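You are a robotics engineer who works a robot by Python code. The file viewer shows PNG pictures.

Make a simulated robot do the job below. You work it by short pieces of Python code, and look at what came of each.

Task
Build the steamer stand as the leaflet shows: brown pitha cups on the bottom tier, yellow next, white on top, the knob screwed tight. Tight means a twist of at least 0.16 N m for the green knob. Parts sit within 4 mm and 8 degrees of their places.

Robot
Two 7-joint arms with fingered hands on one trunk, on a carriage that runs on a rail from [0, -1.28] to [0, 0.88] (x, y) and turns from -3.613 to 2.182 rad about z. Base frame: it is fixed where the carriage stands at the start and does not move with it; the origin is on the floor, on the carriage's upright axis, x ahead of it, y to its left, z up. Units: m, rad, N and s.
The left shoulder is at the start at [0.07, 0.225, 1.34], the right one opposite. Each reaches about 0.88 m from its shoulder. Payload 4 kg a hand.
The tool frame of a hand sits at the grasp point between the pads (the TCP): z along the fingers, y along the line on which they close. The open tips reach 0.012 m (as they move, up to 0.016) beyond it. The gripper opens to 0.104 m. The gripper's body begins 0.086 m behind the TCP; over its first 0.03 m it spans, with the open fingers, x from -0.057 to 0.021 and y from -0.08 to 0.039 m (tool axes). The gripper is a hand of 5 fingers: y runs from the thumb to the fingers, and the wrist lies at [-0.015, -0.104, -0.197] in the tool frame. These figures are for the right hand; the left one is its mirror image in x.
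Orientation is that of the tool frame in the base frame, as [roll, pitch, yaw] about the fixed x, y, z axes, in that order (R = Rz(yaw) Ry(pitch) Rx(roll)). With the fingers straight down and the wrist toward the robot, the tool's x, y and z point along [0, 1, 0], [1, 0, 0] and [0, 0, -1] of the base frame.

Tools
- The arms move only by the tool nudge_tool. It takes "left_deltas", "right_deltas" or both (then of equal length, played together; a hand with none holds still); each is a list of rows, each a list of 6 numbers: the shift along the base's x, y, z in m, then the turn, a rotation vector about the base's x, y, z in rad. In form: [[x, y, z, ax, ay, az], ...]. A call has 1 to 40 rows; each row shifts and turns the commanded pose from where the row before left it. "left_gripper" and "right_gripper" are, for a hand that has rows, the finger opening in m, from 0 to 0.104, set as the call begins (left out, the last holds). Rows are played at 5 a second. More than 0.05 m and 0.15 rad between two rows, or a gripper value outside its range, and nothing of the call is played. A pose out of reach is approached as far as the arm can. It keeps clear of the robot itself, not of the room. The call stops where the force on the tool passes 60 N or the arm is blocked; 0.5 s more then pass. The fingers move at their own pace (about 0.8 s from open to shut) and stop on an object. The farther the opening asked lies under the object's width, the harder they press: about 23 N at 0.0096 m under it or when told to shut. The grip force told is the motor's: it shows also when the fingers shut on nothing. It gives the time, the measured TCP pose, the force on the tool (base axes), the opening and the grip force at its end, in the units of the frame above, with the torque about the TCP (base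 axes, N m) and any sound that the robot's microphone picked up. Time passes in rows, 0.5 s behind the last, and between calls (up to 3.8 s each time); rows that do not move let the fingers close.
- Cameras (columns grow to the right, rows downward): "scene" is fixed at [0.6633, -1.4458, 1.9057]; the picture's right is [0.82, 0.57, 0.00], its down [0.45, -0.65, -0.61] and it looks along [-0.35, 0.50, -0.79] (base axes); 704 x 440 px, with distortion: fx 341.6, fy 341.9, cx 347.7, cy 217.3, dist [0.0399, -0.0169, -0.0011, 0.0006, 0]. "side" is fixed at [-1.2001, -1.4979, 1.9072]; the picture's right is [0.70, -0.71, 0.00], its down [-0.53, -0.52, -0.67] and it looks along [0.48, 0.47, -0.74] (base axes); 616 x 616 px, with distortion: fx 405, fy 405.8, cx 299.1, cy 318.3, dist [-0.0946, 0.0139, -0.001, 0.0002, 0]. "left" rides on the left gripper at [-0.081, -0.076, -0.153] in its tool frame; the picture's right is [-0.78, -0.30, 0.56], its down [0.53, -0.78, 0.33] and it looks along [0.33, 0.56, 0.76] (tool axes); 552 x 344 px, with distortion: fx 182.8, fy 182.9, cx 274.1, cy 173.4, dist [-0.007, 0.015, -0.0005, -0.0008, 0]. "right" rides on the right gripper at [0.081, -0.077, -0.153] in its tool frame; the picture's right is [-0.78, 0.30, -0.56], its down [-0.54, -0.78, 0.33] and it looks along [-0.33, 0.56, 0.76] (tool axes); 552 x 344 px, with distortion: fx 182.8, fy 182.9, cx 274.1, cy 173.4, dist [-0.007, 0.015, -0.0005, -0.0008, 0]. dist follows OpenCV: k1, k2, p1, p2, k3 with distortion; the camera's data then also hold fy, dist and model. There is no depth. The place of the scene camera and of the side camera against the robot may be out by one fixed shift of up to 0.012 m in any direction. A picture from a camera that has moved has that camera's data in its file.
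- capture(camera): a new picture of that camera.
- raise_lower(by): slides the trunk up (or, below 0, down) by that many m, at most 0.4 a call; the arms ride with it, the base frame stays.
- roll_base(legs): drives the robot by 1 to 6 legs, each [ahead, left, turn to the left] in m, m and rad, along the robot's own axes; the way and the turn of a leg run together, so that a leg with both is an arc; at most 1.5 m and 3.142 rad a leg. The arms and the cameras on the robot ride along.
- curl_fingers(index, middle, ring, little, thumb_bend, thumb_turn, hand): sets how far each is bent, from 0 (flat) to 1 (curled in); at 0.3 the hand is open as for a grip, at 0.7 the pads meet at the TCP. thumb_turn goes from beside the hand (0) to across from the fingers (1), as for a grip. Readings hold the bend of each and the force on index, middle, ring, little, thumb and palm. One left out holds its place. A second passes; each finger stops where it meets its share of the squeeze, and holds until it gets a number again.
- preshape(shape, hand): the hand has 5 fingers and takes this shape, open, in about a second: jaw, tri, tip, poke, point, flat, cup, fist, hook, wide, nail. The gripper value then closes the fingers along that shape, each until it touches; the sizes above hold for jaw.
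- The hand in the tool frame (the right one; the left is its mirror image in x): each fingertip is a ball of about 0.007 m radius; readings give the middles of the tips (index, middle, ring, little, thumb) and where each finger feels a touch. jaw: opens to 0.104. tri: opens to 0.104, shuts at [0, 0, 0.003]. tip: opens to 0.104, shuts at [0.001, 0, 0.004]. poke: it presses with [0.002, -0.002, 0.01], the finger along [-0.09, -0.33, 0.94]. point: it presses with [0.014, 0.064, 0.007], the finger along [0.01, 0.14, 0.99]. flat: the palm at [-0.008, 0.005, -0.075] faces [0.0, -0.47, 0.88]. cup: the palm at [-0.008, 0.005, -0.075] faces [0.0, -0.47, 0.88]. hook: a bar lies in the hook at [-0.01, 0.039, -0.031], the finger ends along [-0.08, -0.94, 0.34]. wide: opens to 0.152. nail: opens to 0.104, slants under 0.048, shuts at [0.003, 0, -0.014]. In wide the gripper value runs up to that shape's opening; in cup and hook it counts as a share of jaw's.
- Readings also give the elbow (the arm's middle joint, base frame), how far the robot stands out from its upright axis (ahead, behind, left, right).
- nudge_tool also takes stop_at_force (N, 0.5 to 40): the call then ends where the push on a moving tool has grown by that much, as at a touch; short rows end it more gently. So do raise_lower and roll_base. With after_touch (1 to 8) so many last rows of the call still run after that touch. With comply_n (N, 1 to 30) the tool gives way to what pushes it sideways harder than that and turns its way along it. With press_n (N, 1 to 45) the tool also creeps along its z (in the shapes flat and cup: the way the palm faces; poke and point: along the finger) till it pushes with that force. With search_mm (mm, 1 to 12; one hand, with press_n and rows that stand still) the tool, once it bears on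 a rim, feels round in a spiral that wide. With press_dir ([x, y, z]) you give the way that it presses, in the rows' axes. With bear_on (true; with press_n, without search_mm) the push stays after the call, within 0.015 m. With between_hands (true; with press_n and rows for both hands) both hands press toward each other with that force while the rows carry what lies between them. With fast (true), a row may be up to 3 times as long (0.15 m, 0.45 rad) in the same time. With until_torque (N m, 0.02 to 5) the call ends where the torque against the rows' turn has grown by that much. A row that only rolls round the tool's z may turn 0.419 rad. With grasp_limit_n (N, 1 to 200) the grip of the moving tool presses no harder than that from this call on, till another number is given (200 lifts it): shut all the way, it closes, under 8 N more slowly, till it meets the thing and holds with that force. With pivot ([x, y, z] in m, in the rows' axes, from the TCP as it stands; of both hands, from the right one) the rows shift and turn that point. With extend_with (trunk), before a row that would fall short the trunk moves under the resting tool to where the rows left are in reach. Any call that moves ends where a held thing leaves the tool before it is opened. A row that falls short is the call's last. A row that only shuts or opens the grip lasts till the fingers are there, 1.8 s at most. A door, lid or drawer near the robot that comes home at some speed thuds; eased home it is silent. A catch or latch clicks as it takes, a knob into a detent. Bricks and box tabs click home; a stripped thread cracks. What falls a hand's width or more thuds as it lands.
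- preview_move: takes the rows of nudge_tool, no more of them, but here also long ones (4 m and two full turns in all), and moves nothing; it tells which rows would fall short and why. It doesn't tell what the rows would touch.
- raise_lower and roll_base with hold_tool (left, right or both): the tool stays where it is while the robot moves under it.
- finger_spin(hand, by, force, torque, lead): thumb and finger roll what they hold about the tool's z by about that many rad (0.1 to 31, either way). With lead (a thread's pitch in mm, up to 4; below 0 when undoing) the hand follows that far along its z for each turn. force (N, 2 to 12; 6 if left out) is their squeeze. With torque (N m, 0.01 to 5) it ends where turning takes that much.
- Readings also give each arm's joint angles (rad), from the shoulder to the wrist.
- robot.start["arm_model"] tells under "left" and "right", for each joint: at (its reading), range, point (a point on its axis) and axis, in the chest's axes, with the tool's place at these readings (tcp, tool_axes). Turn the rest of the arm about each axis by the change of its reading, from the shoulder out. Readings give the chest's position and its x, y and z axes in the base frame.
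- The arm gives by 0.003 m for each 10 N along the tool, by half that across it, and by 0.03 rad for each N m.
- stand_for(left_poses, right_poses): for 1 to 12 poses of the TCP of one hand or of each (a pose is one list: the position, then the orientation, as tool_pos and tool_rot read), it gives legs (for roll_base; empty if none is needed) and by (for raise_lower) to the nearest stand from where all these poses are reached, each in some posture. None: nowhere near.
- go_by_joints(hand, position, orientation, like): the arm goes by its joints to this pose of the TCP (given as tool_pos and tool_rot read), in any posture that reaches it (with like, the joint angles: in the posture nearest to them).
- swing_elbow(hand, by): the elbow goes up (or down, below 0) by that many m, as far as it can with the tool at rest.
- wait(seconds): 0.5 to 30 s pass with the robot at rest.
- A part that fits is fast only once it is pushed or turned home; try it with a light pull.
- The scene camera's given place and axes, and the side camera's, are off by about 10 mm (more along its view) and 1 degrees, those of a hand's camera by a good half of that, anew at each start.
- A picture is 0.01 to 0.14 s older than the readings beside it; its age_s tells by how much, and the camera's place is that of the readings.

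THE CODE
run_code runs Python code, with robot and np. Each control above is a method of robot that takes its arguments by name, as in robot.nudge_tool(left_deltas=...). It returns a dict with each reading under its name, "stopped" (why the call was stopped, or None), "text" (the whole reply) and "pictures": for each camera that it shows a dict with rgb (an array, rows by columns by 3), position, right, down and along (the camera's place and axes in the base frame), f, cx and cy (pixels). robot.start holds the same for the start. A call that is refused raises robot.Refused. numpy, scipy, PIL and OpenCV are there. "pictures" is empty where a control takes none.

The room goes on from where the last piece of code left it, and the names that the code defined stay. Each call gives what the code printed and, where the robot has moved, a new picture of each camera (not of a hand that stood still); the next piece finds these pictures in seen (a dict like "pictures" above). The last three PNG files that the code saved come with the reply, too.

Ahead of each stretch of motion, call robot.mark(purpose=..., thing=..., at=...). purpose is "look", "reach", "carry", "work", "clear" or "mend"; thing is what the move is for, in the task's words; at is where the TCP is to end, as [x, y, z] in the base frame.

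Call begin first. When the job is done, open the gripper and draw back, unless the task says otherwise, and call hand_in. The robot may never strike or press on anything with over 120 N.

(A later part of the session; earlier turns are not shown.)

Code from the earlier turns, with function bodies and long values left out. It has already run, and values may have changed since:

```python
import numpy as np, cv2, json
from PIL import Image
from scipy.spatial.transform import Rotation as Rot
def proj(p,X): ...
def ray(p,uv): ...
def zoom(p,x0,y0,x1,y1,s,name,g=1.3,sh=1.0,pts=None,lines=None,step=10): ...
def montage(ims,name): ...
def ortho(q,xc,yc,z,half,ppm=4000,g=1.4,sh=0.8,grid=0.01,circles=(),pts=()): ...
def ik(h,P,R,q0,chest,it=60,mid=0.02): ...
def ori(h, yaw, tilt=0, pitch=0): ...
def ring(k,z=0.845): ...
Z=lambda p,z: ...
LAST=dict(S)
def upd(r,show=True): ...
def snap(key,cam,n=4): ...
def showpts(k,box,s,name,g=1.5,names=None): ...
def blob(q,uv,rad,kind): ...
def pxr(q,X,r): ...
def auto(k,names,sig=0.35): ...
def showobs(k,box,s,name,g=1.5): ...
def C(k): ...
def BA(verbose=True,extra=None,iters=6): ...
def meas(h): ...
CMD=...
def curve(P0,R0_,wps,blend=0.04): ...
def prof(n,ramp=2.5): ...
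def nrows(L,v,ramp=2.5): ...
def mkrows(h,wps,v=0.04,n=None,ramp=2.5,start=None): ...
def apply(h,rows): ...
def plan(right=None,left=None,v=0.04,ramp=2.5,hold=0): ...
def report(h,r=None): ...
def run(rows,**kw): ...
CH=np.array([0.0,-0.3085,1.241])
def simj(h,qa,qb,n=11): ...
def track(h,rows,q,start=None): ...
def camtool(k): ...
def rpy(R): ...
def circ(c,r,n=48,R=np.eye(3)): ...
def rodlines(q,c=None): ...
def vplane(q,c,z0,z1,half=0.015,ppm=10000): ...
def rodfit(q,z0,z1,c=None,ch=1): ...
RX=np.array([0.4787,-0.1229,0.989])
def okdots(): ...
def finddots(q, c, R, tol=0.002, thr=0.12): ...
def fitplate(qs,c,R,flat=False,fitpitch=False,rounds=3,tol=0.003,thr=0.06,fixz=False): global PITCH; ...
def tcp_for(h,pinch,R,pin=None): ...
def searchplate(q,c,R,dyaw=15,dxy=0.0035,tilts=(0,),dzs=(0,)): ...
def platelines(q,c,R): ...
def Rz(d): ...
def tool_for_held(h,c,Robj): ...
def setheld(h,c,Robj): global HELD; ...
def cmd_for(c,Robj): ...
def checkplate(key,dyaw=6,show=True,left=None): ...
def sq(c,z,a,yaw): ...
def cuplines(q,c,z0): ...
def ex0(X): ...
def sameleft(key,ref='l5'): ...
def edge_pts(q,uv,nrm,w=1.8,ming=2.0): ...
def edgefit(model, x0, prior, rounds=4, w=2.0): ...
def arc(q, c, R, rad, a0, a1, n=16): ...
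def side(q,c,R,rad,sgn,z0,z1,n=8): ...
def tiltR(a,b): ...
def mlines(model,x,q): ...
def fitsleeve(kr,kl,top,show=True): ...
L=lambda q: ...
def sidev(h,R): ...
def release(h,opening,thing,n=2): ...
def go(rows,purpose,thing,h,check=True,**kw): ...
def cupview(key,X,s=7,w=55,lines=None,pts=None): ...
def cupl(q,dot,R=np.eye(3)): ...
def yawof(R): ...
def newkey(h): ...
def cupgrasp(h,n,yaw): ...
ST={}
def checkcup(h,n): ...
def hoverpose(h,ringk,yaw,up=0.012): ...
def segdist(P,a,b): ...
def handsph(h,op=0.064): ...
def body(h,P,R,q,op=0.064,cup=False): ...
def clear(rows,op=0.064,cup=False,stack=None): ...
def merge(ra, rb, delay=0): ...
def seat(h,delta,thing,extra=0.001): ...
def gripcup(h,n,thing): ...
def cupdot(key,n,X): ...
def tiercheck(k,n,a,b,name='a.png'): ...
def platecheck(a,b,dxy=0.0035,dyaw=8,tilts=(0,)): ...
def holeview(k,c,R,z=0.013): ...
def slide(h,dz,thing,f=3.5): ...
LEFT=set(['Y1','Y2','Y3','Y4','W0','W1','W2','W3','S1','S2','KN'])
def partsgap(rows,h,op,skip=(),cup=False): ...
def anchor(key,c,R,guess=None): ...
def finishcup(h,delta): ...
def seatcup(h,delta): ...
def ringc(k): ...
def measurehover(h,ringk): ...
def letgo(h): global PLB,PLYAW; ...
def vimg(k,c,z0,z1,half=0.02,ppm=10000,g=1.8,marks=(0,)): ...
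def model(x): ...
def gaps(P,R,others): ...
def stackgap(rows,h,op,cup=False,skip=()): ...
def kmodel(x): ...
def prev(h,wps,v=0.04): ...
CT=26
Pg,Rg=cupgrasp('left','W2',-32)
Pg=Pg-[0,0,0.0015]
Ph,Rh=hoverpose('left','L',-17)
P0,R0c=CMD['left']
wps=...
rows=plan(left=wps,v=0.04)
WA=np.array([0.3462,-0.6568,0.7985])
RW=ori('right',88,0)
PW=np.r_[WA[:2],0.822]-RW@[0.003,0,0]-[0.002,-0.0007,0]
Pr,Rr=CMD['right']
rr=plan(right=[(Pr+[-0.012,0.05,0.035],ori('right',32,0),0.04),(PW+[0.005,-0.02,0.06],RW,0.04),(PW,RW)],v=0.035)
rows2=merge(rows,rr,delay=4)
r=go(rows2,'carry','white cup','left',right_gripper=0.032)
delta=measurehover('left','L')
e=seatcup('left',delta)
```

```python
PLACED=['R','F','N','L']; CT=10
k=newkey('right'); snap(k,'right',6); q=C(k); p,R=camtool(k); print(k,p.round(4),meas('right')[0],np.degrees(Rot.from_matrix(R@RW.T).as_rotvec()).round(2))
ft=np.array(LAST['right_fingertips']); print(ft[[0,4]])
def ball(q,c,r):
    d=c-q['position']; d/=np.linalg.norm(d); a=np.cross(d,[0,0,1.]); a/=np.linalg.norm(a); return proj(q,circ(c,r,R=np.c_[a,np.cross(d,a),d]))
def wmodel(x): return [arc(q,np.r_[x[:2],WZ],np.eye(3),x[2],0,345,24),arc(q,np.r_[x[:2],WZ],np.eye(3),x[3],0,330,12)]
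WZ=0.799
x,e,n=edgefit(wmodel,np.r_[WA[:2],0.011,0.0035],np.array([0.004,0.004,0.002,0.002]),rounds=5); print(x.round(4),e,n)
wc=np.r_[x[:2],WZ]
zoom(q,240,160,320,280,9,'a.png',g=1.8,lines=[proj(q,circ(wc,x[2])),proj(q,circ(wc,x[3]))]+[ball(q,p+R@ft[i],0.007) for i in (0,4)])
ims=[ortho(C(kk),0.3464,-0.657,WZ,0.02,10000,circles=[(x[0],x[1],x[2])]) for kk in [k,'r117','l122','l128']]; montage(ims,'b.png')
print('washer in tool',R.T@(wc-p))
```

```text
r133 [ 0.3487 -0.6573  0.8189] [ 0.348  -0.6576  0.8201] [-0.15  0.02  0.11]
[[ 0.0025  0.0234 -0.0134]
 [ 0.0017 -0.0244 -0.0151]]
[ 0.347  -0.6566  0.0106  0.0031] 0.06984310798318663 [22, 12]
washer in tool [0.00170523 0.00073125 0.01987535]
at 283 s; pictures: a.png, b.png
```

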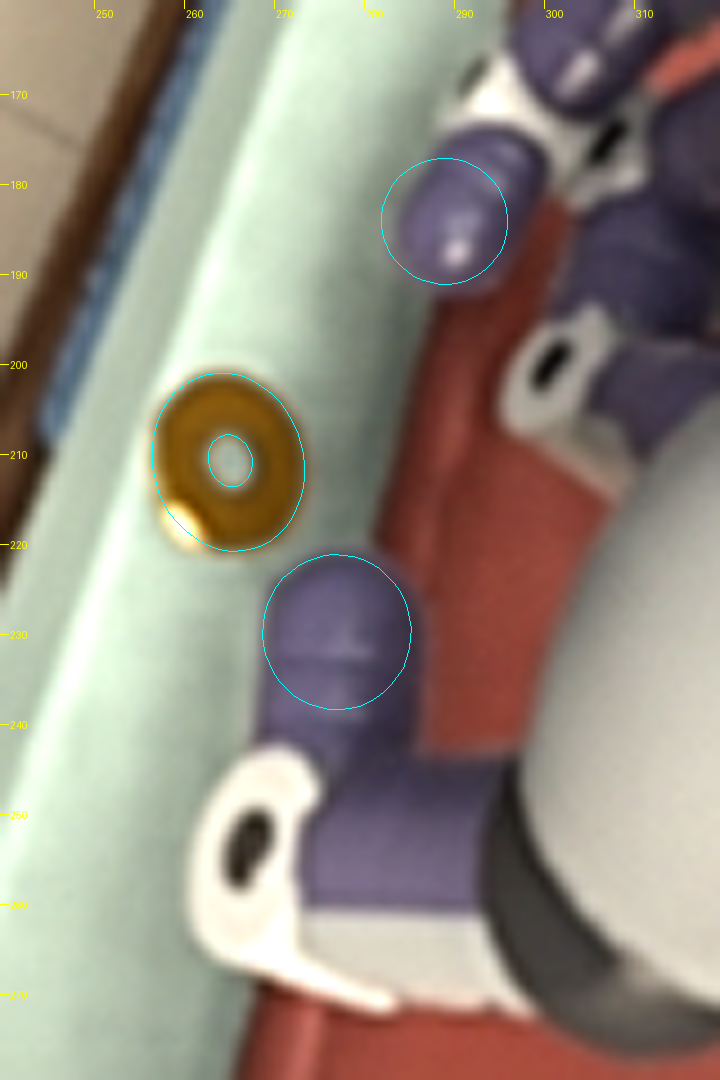

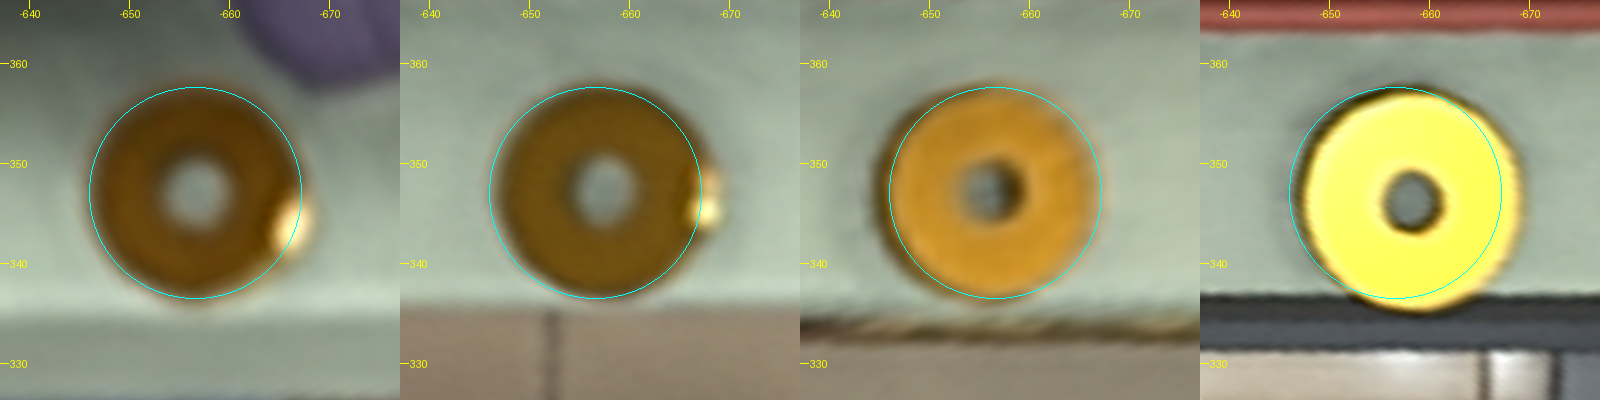

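```python
def ontoolx(q,p,R,uv,xt):
    d=R.T@ray(q,np.array(uv,float))[0]; o=R.T@(q['position']-p); return o+d*(xt-o[0])/d[0]
for uv in [(301,200),(307,176),(296,205),(292,170)]: print(uv,ontoolx(q,p,R,uv,-0.003).round(4),ontoolx(q,p,R,uv,0.009).round(4))
ims=[]
for kk in ['r133','r11','l122','l128']:
    row=[ortho(C(kk),0.368,-0.70 if kk!='r133' else -0.61,z,0.012,8000,grid=0.005,g=1.6) for z in (0.798,0.804,0.808,0.812,0.816)]
    M=Image.new('RGB',(sum(i.width for i in row),row[0].height)); [M.paste(i,(j*i.width,0)) for j,i in enumerate(row)]; ims.append(M); print(kk,C(kk)['position'].round(3))
M=Image.new('RGB',(ims[0].width,sum(i.height for i in ims))); [M.paste(i,(0,j*i.height)) for j,i in enumerate(ims)]; M.save('a.png')
zoom(C('l128'),400,0,552,60,8,'b.png',g=2.2)
```

```text
(301, 200) [-0.003   0.0032 -0.0318] [ 0.009  -0.0079 -0.0485]
(307, 176) [-0.003   0.0297 -0.0321] [ 0.009   0.0148 -0.0487]
(296, 205) [-0.003  -0.0005 -0.0264] [ 0.009  -0.0111 -0.0438]
(292, 170) [-0.003   0.0511 -0.0013] [ 0.009   0.0332 -0.0223]
r133 [ 0.266 -0.728  0.967]
r11 [ 0.387 -0.809  1.04 ]
l122 [ 0.323 -0.531  0.981]
l128 [ 0.42  -0.595  0.99 ]
at 283 s; pictures: a.png, b.png
```

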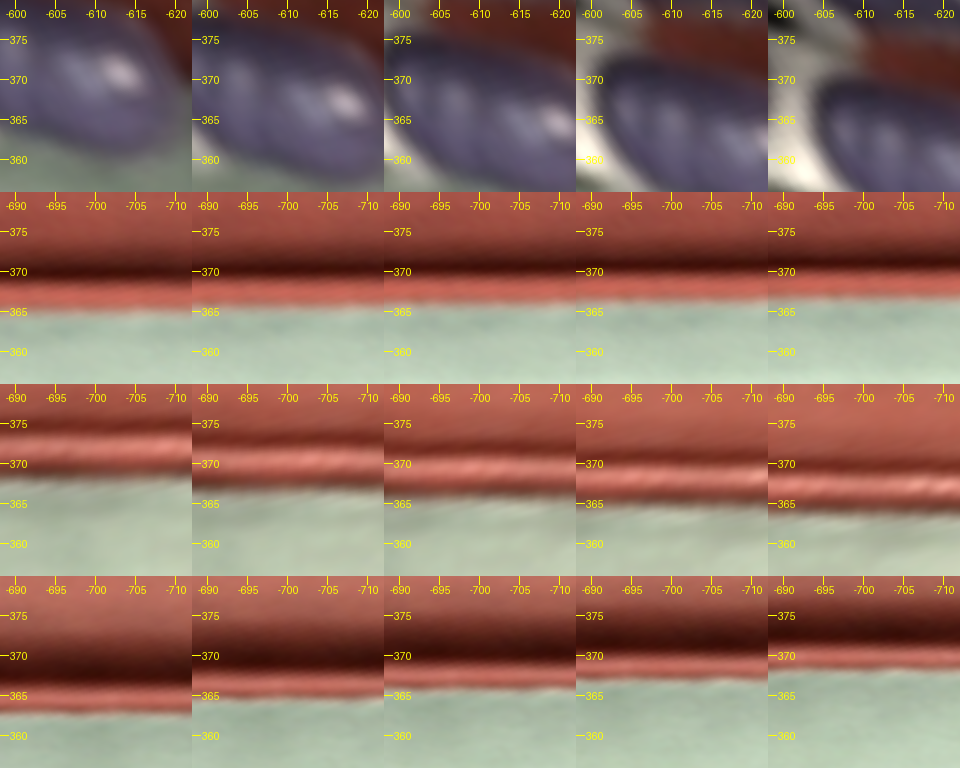

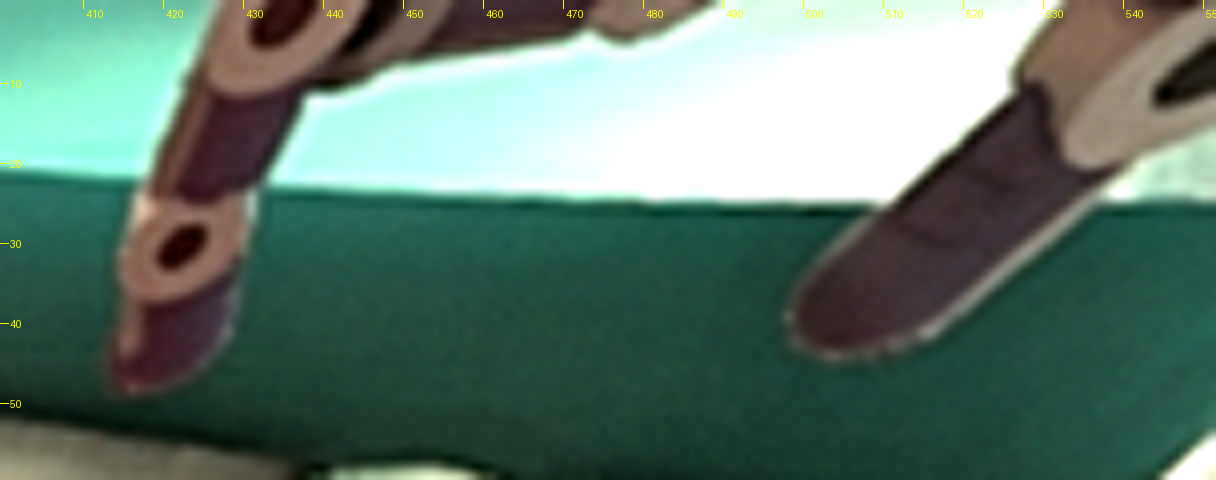

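```python
def simcam(h,P,R,ref):
    q=dict(C(ref)); p0,R0_=camtool(ref); M=R@R0_.T
    q['position']=P+M@(q['position']-p0)
    for kk in('right','down','along'): q[kk]=M@q[kk]
    return q
tip=Z(RX,0.992); best=[]
RR_=ori('right',40,0); PR_=Z(RX,1.0); qR=ik('right',PR_,RR_,np.array([1.3,0,-1.4,1.7,0.8,-1.3,0.9]),CH)[0]; BR=body('right',PR_,RR_,qR,0.05)
ql0=np.array(LAST['left_joint angles'])
for yw in (-20,-30,-40,-50):
  for tl in (10,18,26):
    Rl=ori('left',yw,tl); off=simcam('left',np.zeros(3),Rl,'l132')['position']
    for az in (-65,-75,-85):
      for dist in (0.17,0.19,0.21,0.23):
        for el in (22,30,36):
            cam=tip-dist*np.array([np.cos(np.radians(az))*np.cos(np.radians(el)),np.sin(np.radians(az))*np.cos(np.radians(el)),-np.sin(np.radians(el))]); P=cam-off
            q_=simcam('left',P,Rl,'l132'); u=proj(q_,np.array([tip,tip+[0,0,0.04],Z(RX,0.926)]))
            if not(u[:,0].min()>300 and u[:,0].max()<500 and u[:,1].min()>15): continue
            A=handsph('left',0.064); B=np.c_[P+A[:,:3]@Rl.T,A[:,3]]
            g1=(np.linalg.norm(B[:,None,:3]-BR[None,:,:3],axis=2)-B[:,None,3]-BR[None,:,3]).min()
            g2=(np.hypot(np.maximum(np.hypot(*(B[:,:2]-RX[:2]).T)-0.083,0),np.maximum(B[:,2]-0.96,0))-B[:,3]).min()
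            if g1<0.055 or g2<0.035: continue
            lat=np.array([np.sin(np.radians(az)),-np.cos(np.radians(az)),0]); d=proj(q_,tip+0.001*lat)[0]-u[0]; vv=u[1]-u[0]; vv/=np.linalg.norm(vv)
            best.append((round(abs(d[0]*vv[1]-d[1]*vv[0]),2),yw,tl,az,dist,el,P.round(3).tolist(),u[0].round(0).tolist(),round(g1,3),round(g2,3)))
best.sort(key=lambda b:-b[0]); 
for b in best[:14]: print(b)
for b in [b for b in best if b[3]<=-75 and b[5]>=30][:8]: print('*',b)
```

```text
(np.float64(1.47), -20, 18, -75, 0.21, 36, [0.519, 0.045, 0.95], [441.0, 80.0], np.float64(0.124), np.float64(0.08))
(np.float64(1.47), -30, 18, -85, 0.21, 36, [0.548, 0.035, 0.95], [441.0, 80.0], np.float64(0.121), np.float64(0.08))
(np.float64(1.42), -20, 26, -85, 0.21, 36, [0.54, 0.028, 0.947], [450.0, 121.0], np.float64(0.126), np.float64(0.074))
(np.float64(1.39), -20, 26, -75, 0.19, 36, [0.515, 0.007, 0.936], [410.0, 109.0], np.float64(0.101), np.float64(0.045))
(np.float64(1.39), -30, 26, -85, 0.19, 36, [0.538, -0.001, 0.936], [410.0, 109.0], np.float64(0.098), np.float64(0.045))
(np.float64(1.35), -20, 26, -75, 0.21, 30, [0.508, 0.035, 0.929], [426.0, 81.0], np.float64(0.125), np.float64(0.066))
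(np.float64(1.35), -30, 26, -85, 0.21, 30, [0.535, 0.027, 0.929], [426.0, 81.0], np.float64(0.122), np.float64(0.066))
(np.float64(1.34), -20, 18, -75, 0.23, 36, [0.515, 0.06, 0.962], [441.0, 80.0], np.float64(0.136), np.float64(0.093))
(np.float64(1.34), -30, 18, -85, 0.23, 36, [0.546, 0.051, 0.962], [441.0, 80.0], np.float64(0.133), np.float64(0.093))
(np.float64(1.3), -20, 26, -85, 0.23, 36, [0.539, 0.044, 0.959], [450.0, 121.0], np.float64(0.136), np.float64(0.089))
(np.float64(1.29), -20, 18, -65, 0.21, 36, [0.491, 0.035, 0.95], [398.0, 77.0], np.float64(0.107), np.float64(0.06))
(np.float64(1.29), -30, 18, -75, 0.21, 36, [0.519, 0.03, 0.95], [398.0, 77.0], np.float64(0.104), np.float64(0.06))
(np.float64(1.29), -40, 18, -85, 0.21, 36, [0.545, 0.021, 0.95], [398.0, 77.0], np.float64(0.102), np.float64(0.06))
(np.float64(1.25), -20, 26, -75, 0.21, 36, [0.511, 0.023, 0.947], [410.0, 109.0], np.float64(0.11), np.float64(0.057))
* (np.float64(1.47), -20, 18, -75, 0.21, 36, [0.519, 0.045, 0.95], [441.0, 80.0], np.float64(0.124), np.float64(0.08))
* (np.float64(1.47), -30, 18, -85, 0.21, 36, [0.548, 0.035, 0.95], [441.0, 80.0], np.float64(0.121), np.float64(0.08))
* (np.float64(1.42), -20, 26, -85, 0.21, 36, [0.54, 0.028, 0.947], [450.0, 121.0], np.float64(0.126), np.float64(0.074))
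* (np.float64(1.39), -20, 26, -75, 0.19, 36, [0.515, 0.007, 0.936], [410.0, 109.0], np.float64(0.101), np.float64(0.045))
* (np.float64(1.39), -30, 26, -85, 0.19, 36, [0.538, -0.001, 0.936], [410.0, 109.0], np.float64(0.098), np.float64(0.045))
* (np.float64(1.35), -20, 26, -75, 0.21, 30, [0.508, 0.035, 0.929], [426.0, 81.0], np.float64(0.125), np.float64(0.066))
* (np.float64(1.35), -30, 26, -85, 0.21, 30, [0.535, 0.027, 0.929], [426.0, 81.0], np.float64(0.122), np.float64(0.066))
* (np.float64(1.34), -20, 18, -75, 0.23, 36, [0.515, 0.06, 0.962], [441.0, 80.0], np.float64(0.136), np.float64(0.093))
at 283 s; pictures: none, as the robot has not moved
```

```python
RL2=ori('left',-25,26); PL2=np.array([0.522,0.031,0.929]); P0,R0c=CMD['left']
rl=plan(left=[(P0+[0.008,0.028,0.022],R0c,0.02),(PL2+[-0.004,-0.02,0.02],RL2,0.02),(PL2,RL2)],v=0.03)
rr=plan(right=[(CMD['right'][0]+[-0.0008,0.001,-0.0235],RW)],v=0.008,ramp=1.5)
rows=merge(rl,rr); stackgap(rows,'left',0.064); print(len(rows['left_deltas']))
r=go(rows,'reach','brass washer','right')
kl=newkey('left'); snap(kl,'left',6); LREF=kl
k=newkey('right'); snap(k,'right',6); q=C(k); p,R=camtool(k); print(kl,k,p.round(4),LAST['right_finger forces'])
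ft=np.array(LAST['right_fingertips']); print(ft[[0,4]])
x,e,n=edgefit(wmodel,np.r_[WA[:2],0.011,0.0035],np.array([0.004,0.004,0.002,0.002]),rounds=5); print(x.round(4),e,n)
wc=np.r_[x[:2],WZ]; print('washer in tool',R.T@(wc-p))
zoom(q,255,165,315,255,12,'a.png',g=1.8,lines=[proj(q,circ(wc,x[2])),proj(q,circ(wc,x[3]))]+[ball(q,p+R@ft[i],0.007) for i in (0,4)])
```

```text
stack gap {'plate': (0.001, 0), 'sleeve': (0.049, 0), 'tip': (0.055, 0), 'R': (0.081, 0), 'F': (0.023, 0), 'N': (0.023, 0), 'L': (0.001, 0), 'maxx': 0.585} rows 7
7
t 284.7 stopped None
  right pos [ 0.3487 -0.6569  0.7969] err mm [ 2.3 -1.7 -1.6] mrad [-3. -1.  1.] F [-0.2, -0.1, 0.2] T [-0.02, 0.01, -0.03] open 0.0317 grip 0.1
  left pos [0.5244 0.0316 0.9316] err mm [2.4 0.6 2.6] mrad [ 6. -4.  8.] F [-0.1, 1.3, -0.1] T [-0.03, 0.01, 0.0] open 0.064 grip 0.0
["left joints allow a turn about the tool's z of: [1.745, -3.491]", "right joints allow a turn about the tool's z of: [0.524, -2.443]"]
l134 r135 [ 0.3493 -0.6557  0.7963] [0.0, 0.0, 0.0, 0.0, 0.0, 0.0]
[[ 0.0025  0.0234 -0.0134]
 [ 0.0017 -0.0244 -0.0151]]
[ 0.3482 -0.6564  0.0109  0.0028] 0.15153936745802454 [22, 12]
washer in tool [ 0.00111858 -0.00078254 -0.00272088]
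at 285 s; pictures: scene, right, left, side, a.png
```

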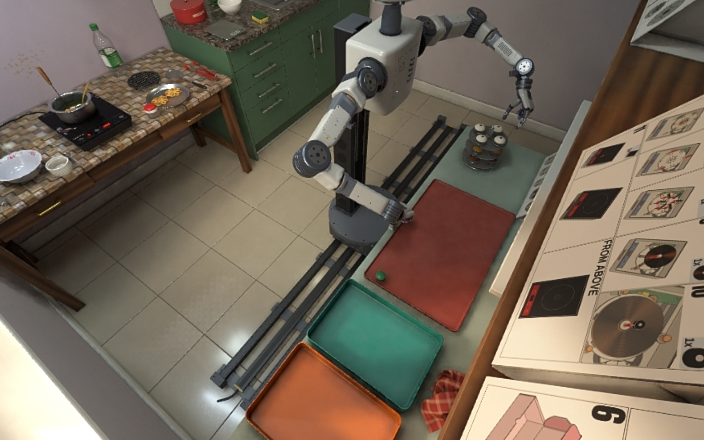

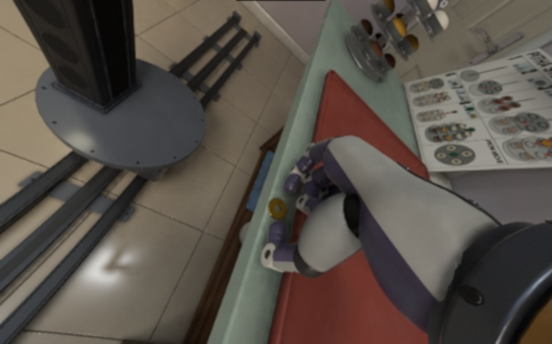

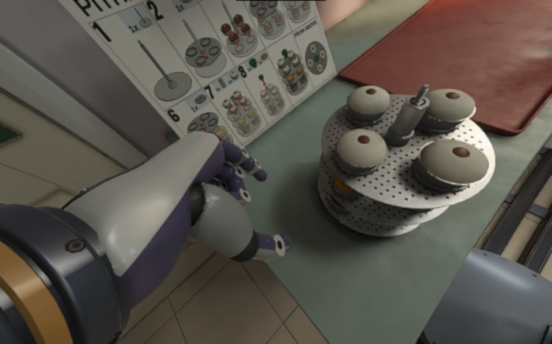

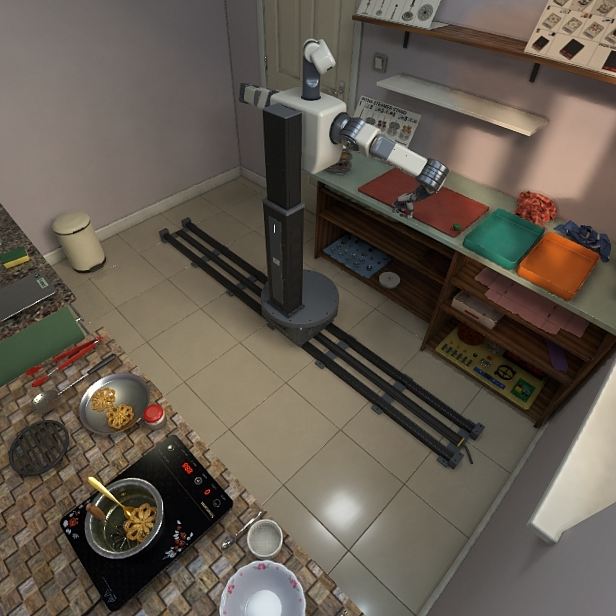

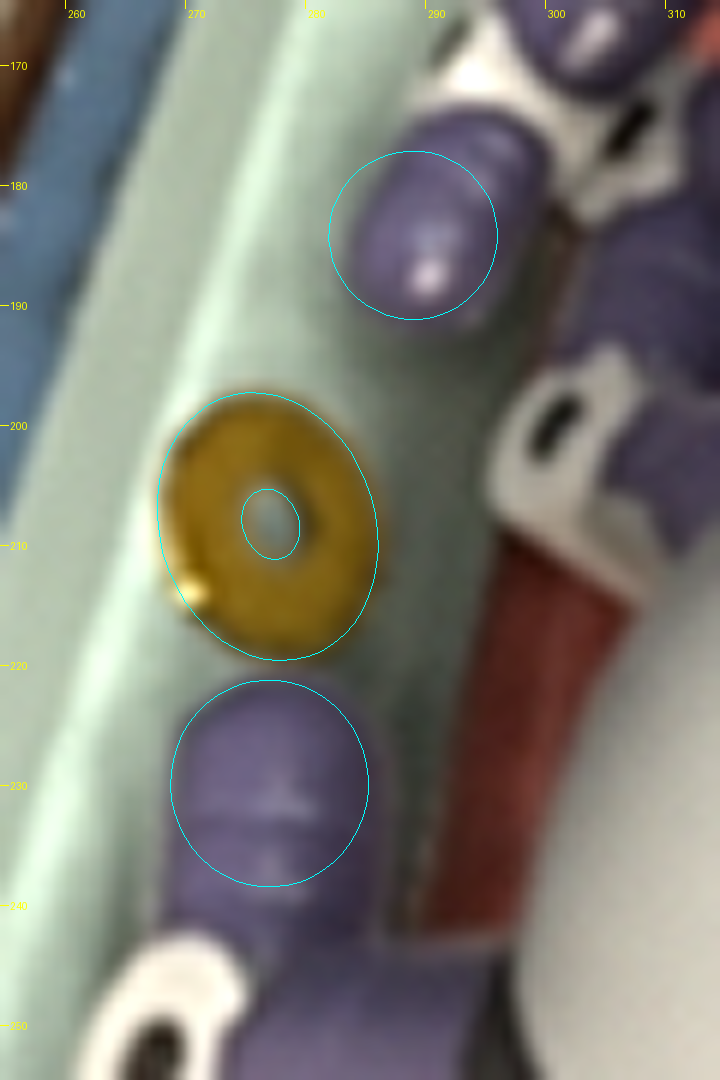

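```python
robot.mark(purpose='reach',thing='brass washer',at=(CMD['right'][0]-[0,0,0.005]).tolist())
cw=[CMD['right'][0].copy(),CMD['right'][1].copy()]
r=run({'right_deltas':[[0.]*6]*2},press_n=3)
k=newkey('right'); snap(k,'right',6); q=C(k); p,R=camtool(k); print(k,p.round(4),LAST['right_finger forces'],LAST.get('right_mean force'))
ft=np.array(LAST['right_fingertips']); print(ft[[0,4]]); print({kk:v for kk,v in r.items() if 'touch' in kk})
x,e,n=edgefit(wmodel,np.r_[x[:2],0.011,0.003],np.array([0.004,0.004,0.002,0.002]),rounds=5); print(x.round(4),e,n)
wc=np.r_[x[:2],WZ]; print('washer in tool',R.T@(wc-p))
zoom(q,255,165,315,255,12,'a.png',g=1.8,lines=[proj(q,circ(wc,x[2])),proj(q,circ(wc,x[3]))]+[ball(q,p+R@ft[i],0.007) for i in (0,4)])
```

```text
t 285.6 stopped None
  right pos [ 0.3487 -0.6563  0.7946] err mm [ 2.3 -1.1 -3.9] mrad [-3. -1.  1.] F [0.5, -0.1, -0.3] T [-0.01, -0.03, -0.04] open 0.0317 grip 0.1
["right joints allow a turn about the tool's z of: [0.524, -2.443]"]
r136 [ 0.3491 -0.6562  0.795 ] [0.1, 0.0, 0.1, 0.0, 0.0, 0.0] [-0.16, 0.04, -0.14]
[[ 0.0025  0.0234 -0.0134]
 [ 0.0017 -0.0244 -0.0151]]
{}
[ 0.3483 -0.6565  0.0108  0.0029] 0.08722820344162528 [21, 12]
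washer in tool [ 0.00083249 -0.00035045 -0.00399306]
at 286 s; pictures: scene, side, a.png
```

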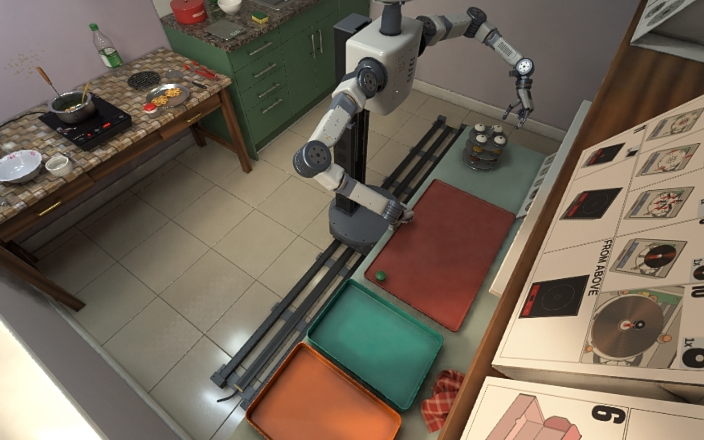

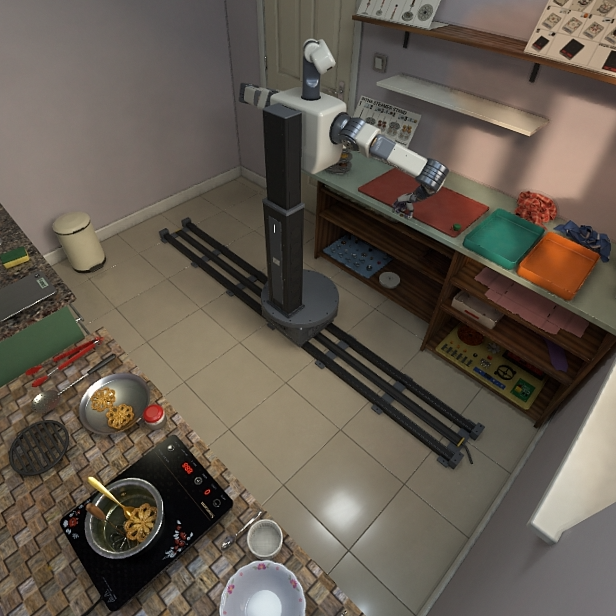

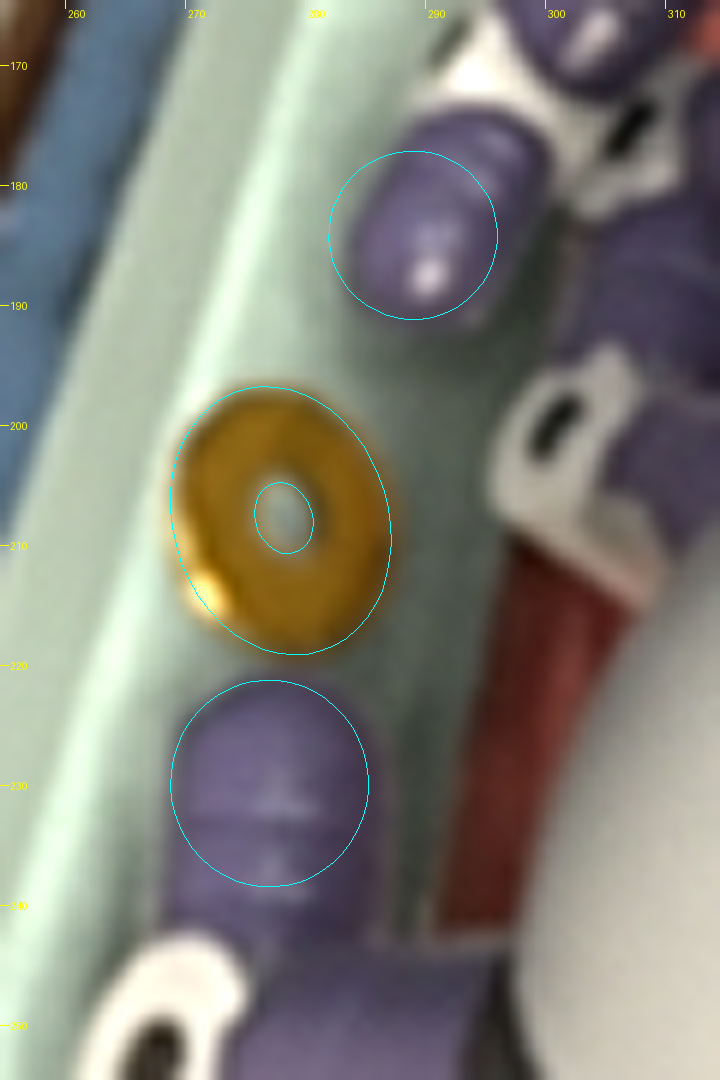

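```python
r=run({'right_deltas':[[0.]*6]*8},press_n=3)
k=newkey('right'); snap(k,'right',6); q=C(k); p,R=camtool(k); print(k,p.round(4),LAST['right_finger forces'],LAST.get('right_mean force'))
ft=np.array(LAST['right_fingertips']); print(ft[[0,4]]); print(r['text'])
x,e,n=edgefit(wmodel,np.r_[x[:2],0.011,0.003],np.array([0.004,0.004,0.002,0.002]),rounds=5); print(x.round(4),e,n)
wc=np.r_[x[:2],WZ]; print('washer in tool',R.T@(wc-p))
zoom(q,255,165,315,255,12,'a.png',g=1.8,lines=[proj(q,circ(wc,x[2])),proj(q,circ(wc,x[3]))]+[ball(q,p+R@ft[i],0.007) for i in (0,4)])
```

```text
t 287.5 stopped None
  right pos [ 0.3487 -0.6556  0.7916] err mm [ 0.   0.7 -3. ] mrad [ 2. -0. -2.] F [1.0, 1.0, 4.1] T [0.07, 0.04, -0.01] open 0.0327 grip 0.1
["right joints allow a turn about the tool's z of: [0.524, -2.443]"]
r137 [ 0.3497 -0.6555  0.7933] [4.1, 0.0, 0.0, 0.0, 0.2, 0.1] [0.33, 0.05, 2.14]
[[ 0.0025  0.0234 -0.0148]
 [ 0.0017 -0.0244 -0.0151]]
clock: 287.5
left_tool_pos: [0.5241, 0.0316, 0.9317]
left_tool_rot: [3.14, 0.444, 1.141]
left_force: [-0.4, -0.4, -0.5]
left_mean force: [-0.03, 0.08, 0.02]
left_torque: [-0.02, 0.03, 0.01]
left_opening: 0.064
left_finger_force: 0.2
left_shape: tip
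left_bend: [0.45, 0.93, 0.95, 0.96, 0.46, 1.0]
left_finger forces: [0.0, 0.1, 0.0, 0.0, 0.0, 0.0]
left_fingertips: [[-0.0001, 0.0383, 0.0042], [0.0075, -0.0044, -0.0484], [0.0248, -0.0067, -0.0554], [0.0376, -0.0087, -0.0624], [0.0002, -0.0395, 0.0024]]
left_joint angles: [1.08, 1.292, -1.37, 1.593, 2.08, -0.757, -0.33]
left_elbow: [0.1705, 0.2401, 1.1897]
right_tool_pos: [0.3487, -0.6556, 0.7916]
right_tool_rot: [-3.141, 0.001, 3.106]
right_force: [1.0, 1.0, 4.1]
right_mean force: [0.33, 0.05, 2.14]
right_torque: [0.07, 0.04, -0.01]
right_opening: 0.0327
right_finger_force: 0.1
right_shape: nail
right_bend: [0.7, 0.93, 0.95, 0.96, 0.5, 1.0]
right_finger forces: [4.1, 0.0, 0.0, 0.0, 0.2, 0.1]
right_fingertips: [[0.0025, 0.0234, -0.0148], [-0.0097, -0.0041, -0.0468], [-0.0252, -0.0069, -0.0544], [-0.0365, -0.0081, -0.0602], [0.0017, -0.0244, -0.0151]]
right_touch: [[0.0065, 0.0194, -0.0072], -, -, -, -]
right_joint angles: [0.593, 1.391, -1.269, 1.791, 2.044, -0.799, -1.59]
right_elbow: [0.1184, -0.8674, 1.1772]
right joints allow a turn about the tool's z of: [0.524, -2.443]
trunk travel left (down, up): [-0.735, 0.205]
robot x, y, heading: [0.002, -0.3085, -0.001]
stands out: [0.588, 0.228, 1.41, 1.191]
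chest position: [-0.0001, -0.3092, 1.2391]
chest axes: [[1.0, 0.0022, 0.0003], [-0.0022, 1.0, -0.0002], [-0.0003, 0.0002, 1.0]]
[ 0.3494 -0.6557  0.0109  0.003 ] 0.10721597603671093 [21, 12]
washer in tool [ 0.00024846 -0.00020379 -0.00570128]
at 287 s; pictures: scene, side, a.png
```

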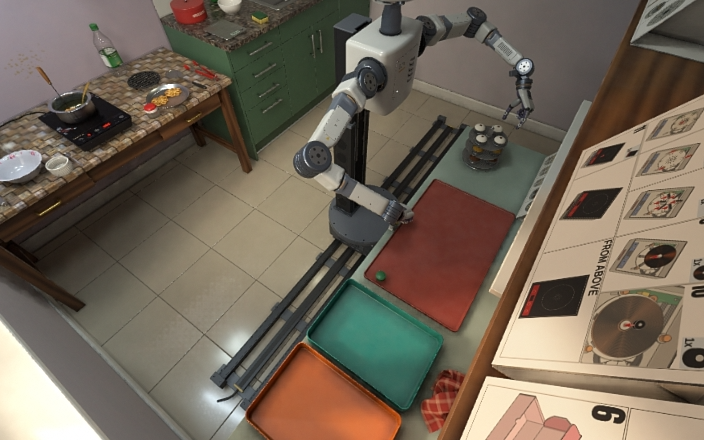

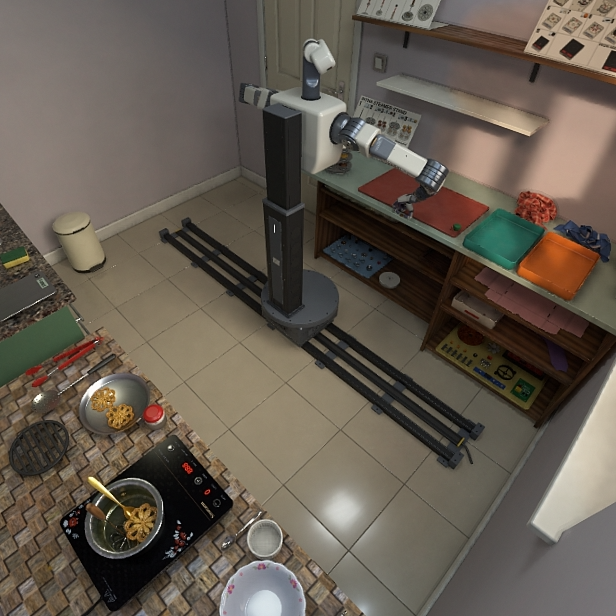

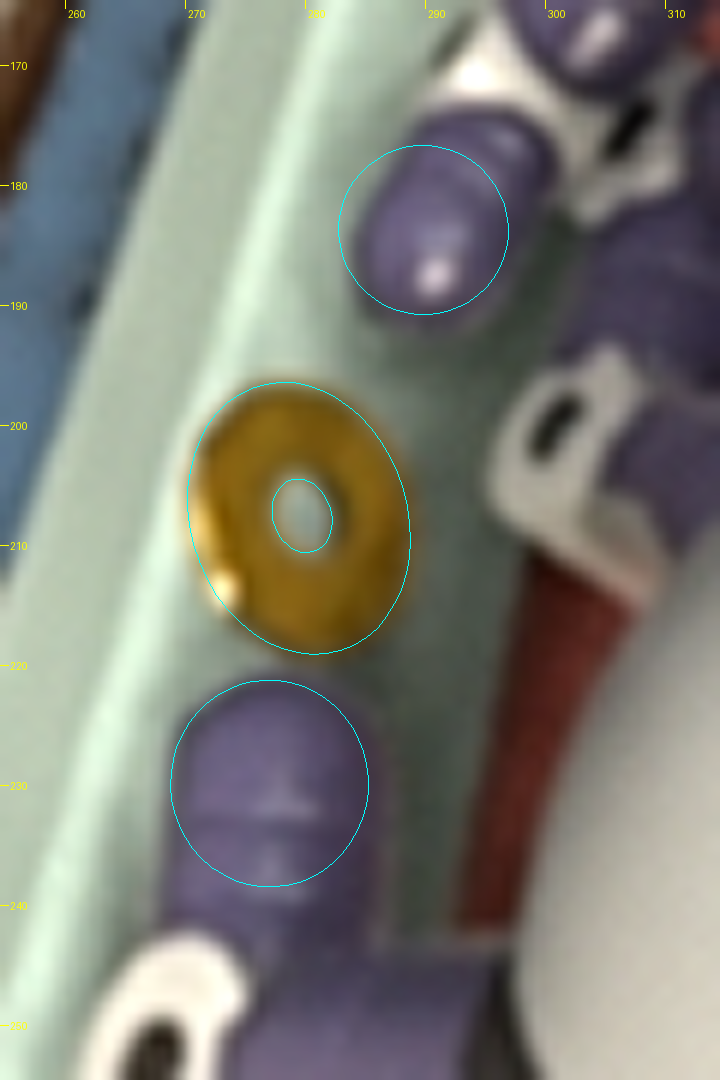

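```python
robot.mark(purpose='reach',thing='brass washer',at=CMD['right'][0].tolist())
r=run({'right_deltas':[[0.]*6]*3},press_n=3,grasp_limit_n=5,right_gripper=0.0)
def rstate(): print('ff',LAST['right_finger forces'],'tips',np.array(LAST['right_fingertips'])[[0,4]].tolist(),'open',LAST['right_opening'],[l for l in r['text'].split('\n') if l.startswith(('right_touch','right_mean'))])
rstate()
k=newkey('right'); snap(k,'right',6); q=C(k); p,R=camtool(k); ft=np.array(LAST['right_fingertips'])
zoom(q,255,165,315,255,12,'a.png',g=1.8,lines=[proj(q,circ(wc,x[2]))]+[ball(q,p+R@ft[i],0.007) for i in (0,4)])
```

```text
t 289.0 stopped None
  right pos [ 0.3487 -0.6576  0.7931] err mm [ 0.  -2.   1.5] mrad [-2.  0. -0.] F [-0.4, -0.1, 2.7] T [0.05, 0.01, 0.01] open 0.0167 grip 4.8
["right joints allow a turn about the tool's z of: [0.524, -2.443]"]
ff [7.9, 0.0, 0.1, 0.1, 6.3, 0.1] tips [[0.0024, 0.0151, -0.0145], [0.0031, -0.017, -0.0144]] open 0.0167 ['right_mean force: [0.24, 0.45, 3.13]', 'right_touch: [[0.0059, 0.0114, -0.0067], -, -, -, [0.003, -0.0105, -0.0076]]']
at 289 s; pictures: scene, right, side, a.png
```

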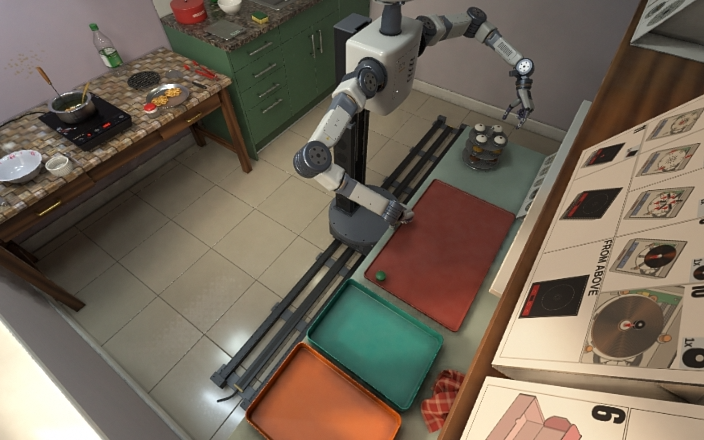

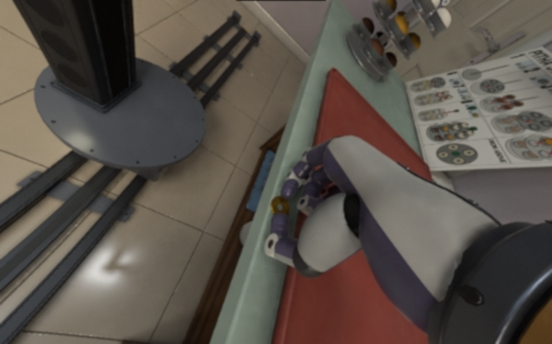

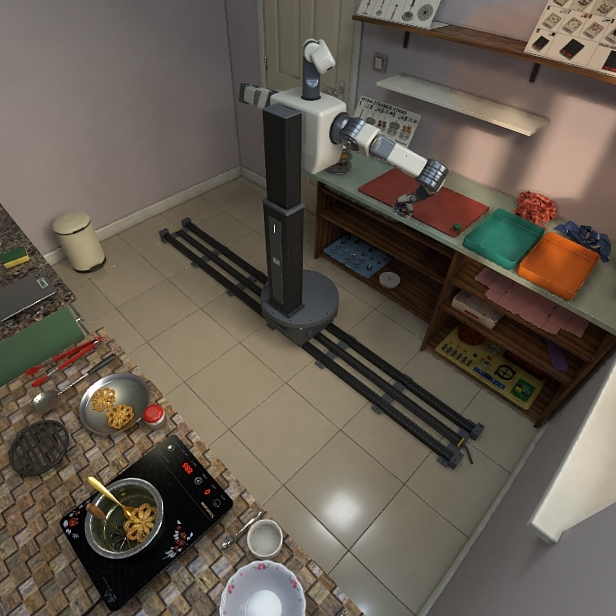

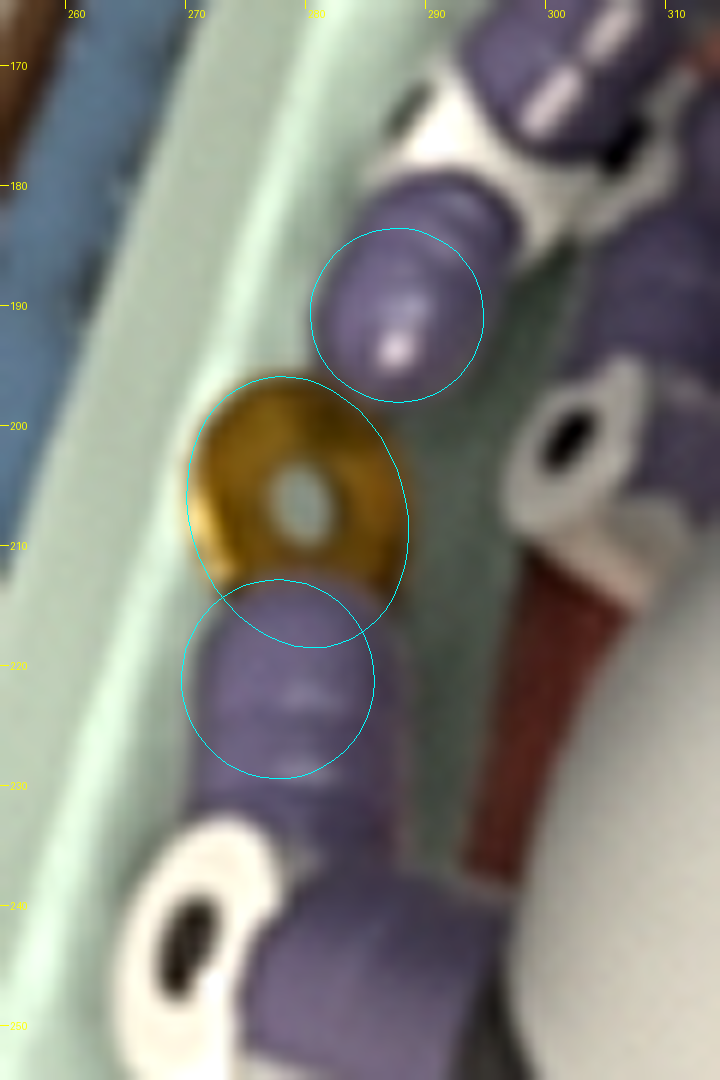

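```python
CMD['right']=[np.r_[cw[0][:2],meas('right')[0][2]],cw[1]]
r=go({'right_deltas':[[0,0,0.008,0,0,0]]*3},'carry','brass washer','right',check=False); rstate()
k=newkey('right'); snap(k,'right',6); q=C(k); p,R=camtool(k); ft=np.array(LAST['right_fingertips']); print(k)
wt=np.array([0.002,-0.0005,-0.008]); 
zoom(q,255,175,305,240,16,'a.png',g=1.8,lines=[proj(q,circ(p+R@wt,0.011,R=R))])
```

```text
t 289.9 stopped None
  right pos [ 0.347 -0.656  0.815] err mm [ 0.6 -0.8 -2.1] mrad [-5. -1.  1.] F [-0.9, -0.3, -0.2] T [-0.02, 0.04, 0.05] open 0.0152 grip 2.5
["right joints allow a turn about the tool's z of: [0.524, -2.443]"]
ff [3.9, 0.1, 0.0, 0.1, 3.9, 0.0] tips [[0.0031, 0.015, -0.0124], [0.0031, -0.017, -0.0144]] open 0.0152 ['right_touch: [[0.0036, 0.01, -0.0072], -, -, -, [0.0023, -0.0111, -0.0073]]']
r139
at 290 s; pictures: scene, right, side, a.png
```

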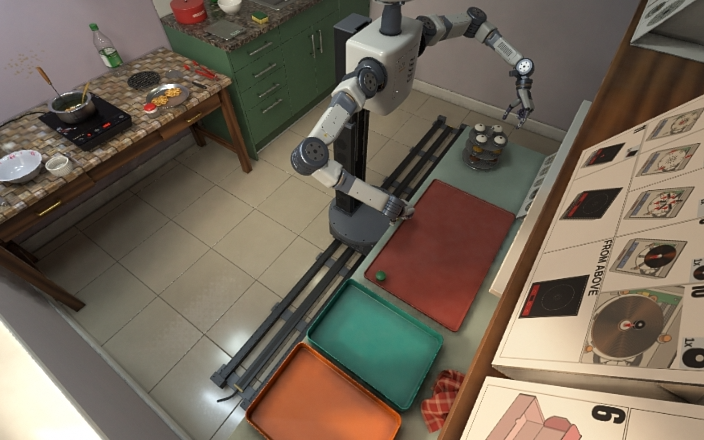

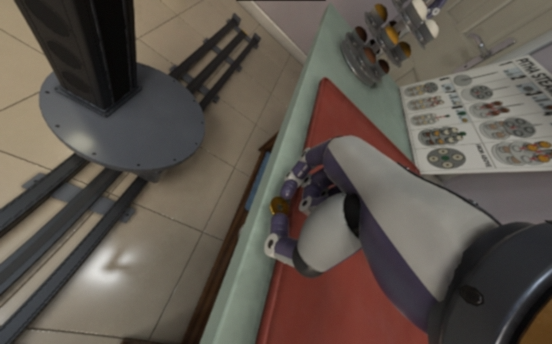

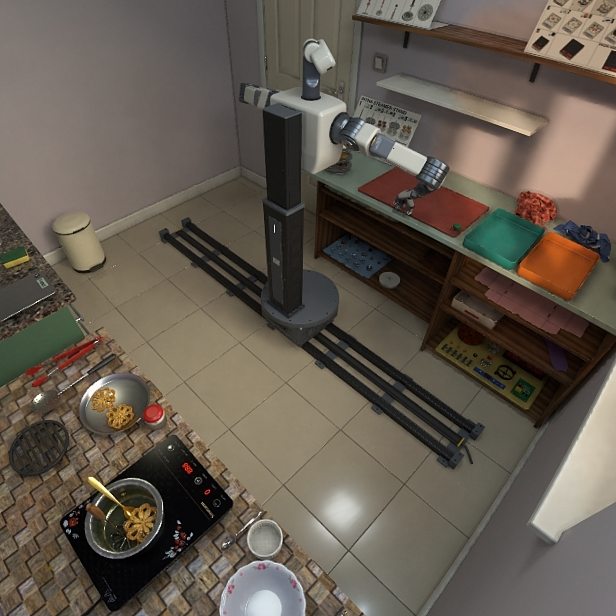

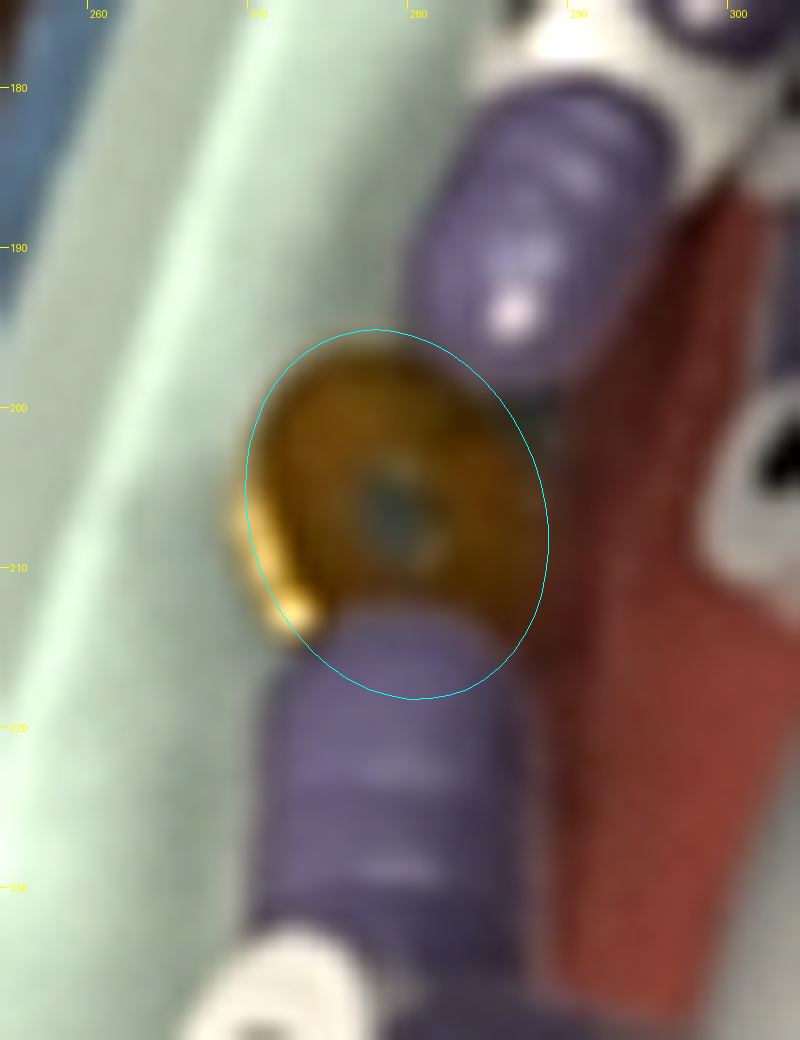

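```python
Rh=ori('right',40,0); Ph=Z(RX,0.999)-Rh@wt-[0.0012,-0.001,-0.001]; P0,R0c=CMD['right']
wps=[(P0+[0.035,0.01,0.06],R0c,0.035),(np.array([0.44,-0.36,1.0]),ori('right',60,0),0.1),(Ph+[-0.003,-0.03,0.018],Rh,0.02),(Ph,Rh)]
rows=plan(right=wps,v=0.03,ramp=3); print(len(rows['right_deltas'])); clear(rows,0.02); stackgap(rows,'right',0.02)
r=go(rows,'carry','brass washer','right'); rstate()
kr=newkey('right'); snap(kr,'right',6); kl=newkey('left'); snap(kl,'left',6); sameleft(kl,LREF); print(kr,kl)
qr,ql=C(kr),C(kl); p,R=camtool(kr); w0=p+R@wt; print(w0)
v=proj(ql,Z(RX,0.99))[0]
montage([zoom(qr,245,180,305,245,12,None,g=2.0,lines=[proj(qr,circ(w0,0.011))]),zoom(ql,v[0]-35,v[1]-35,v[0]+35,v[1]+35,11,None,g=1.7,lines=[proj(ql,circ(w0,0.011))])],'a.png')
```

```text
25
  right rod gap 0.001 row 23 part 0 | end gap 0.003 | min joint margin 0.32 end q [ 1.2 -0.  -1.3  1.7  0.7 -1.4  0.8] elbow [ 0.39 -0.51  1.12]
  arm-arm gap 0.132 row 24 of 25
  stack gap {'plate': (0.05, 24), 'sleeve': (0.005, 24), 'tip': (0.002, 23), 'R': (0.026, 24), 'F': (0.028, 24), 'N': (0.03, 24), 'L': (0.025, 24), 'maxx': 0.531} rows 25
t 295.3 stopped None
  right pos [ 0.4813 -0.1244  0.9907] err mm [ 2.1 -1.3 -1.3] mrad [ 4. -2.  4.] F [0.7, 0.0, 0.7] T [0.0, 0.04, 0.0] open 0.0152 grip 2.4
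["right joints allow a turn about the tool's z of: [1.222, -1.92]"]
ff [3.5, 0.0, 0.0, 0.0, 3.4, 0.0] tips [[0.0031, 0.015, -0.0124], [0.0031, -0.017, -0.0144]] open 0.0152 ['right_touch: [[0.0049, 0.01, -0.0061], -, -, -, [0.0019, -0.01, -0.007]]']
r140 l141
[ 0.47934297 -0.12300934  0.9980209 ]
at 295 s; pictures: scene, right, side, a.png
```

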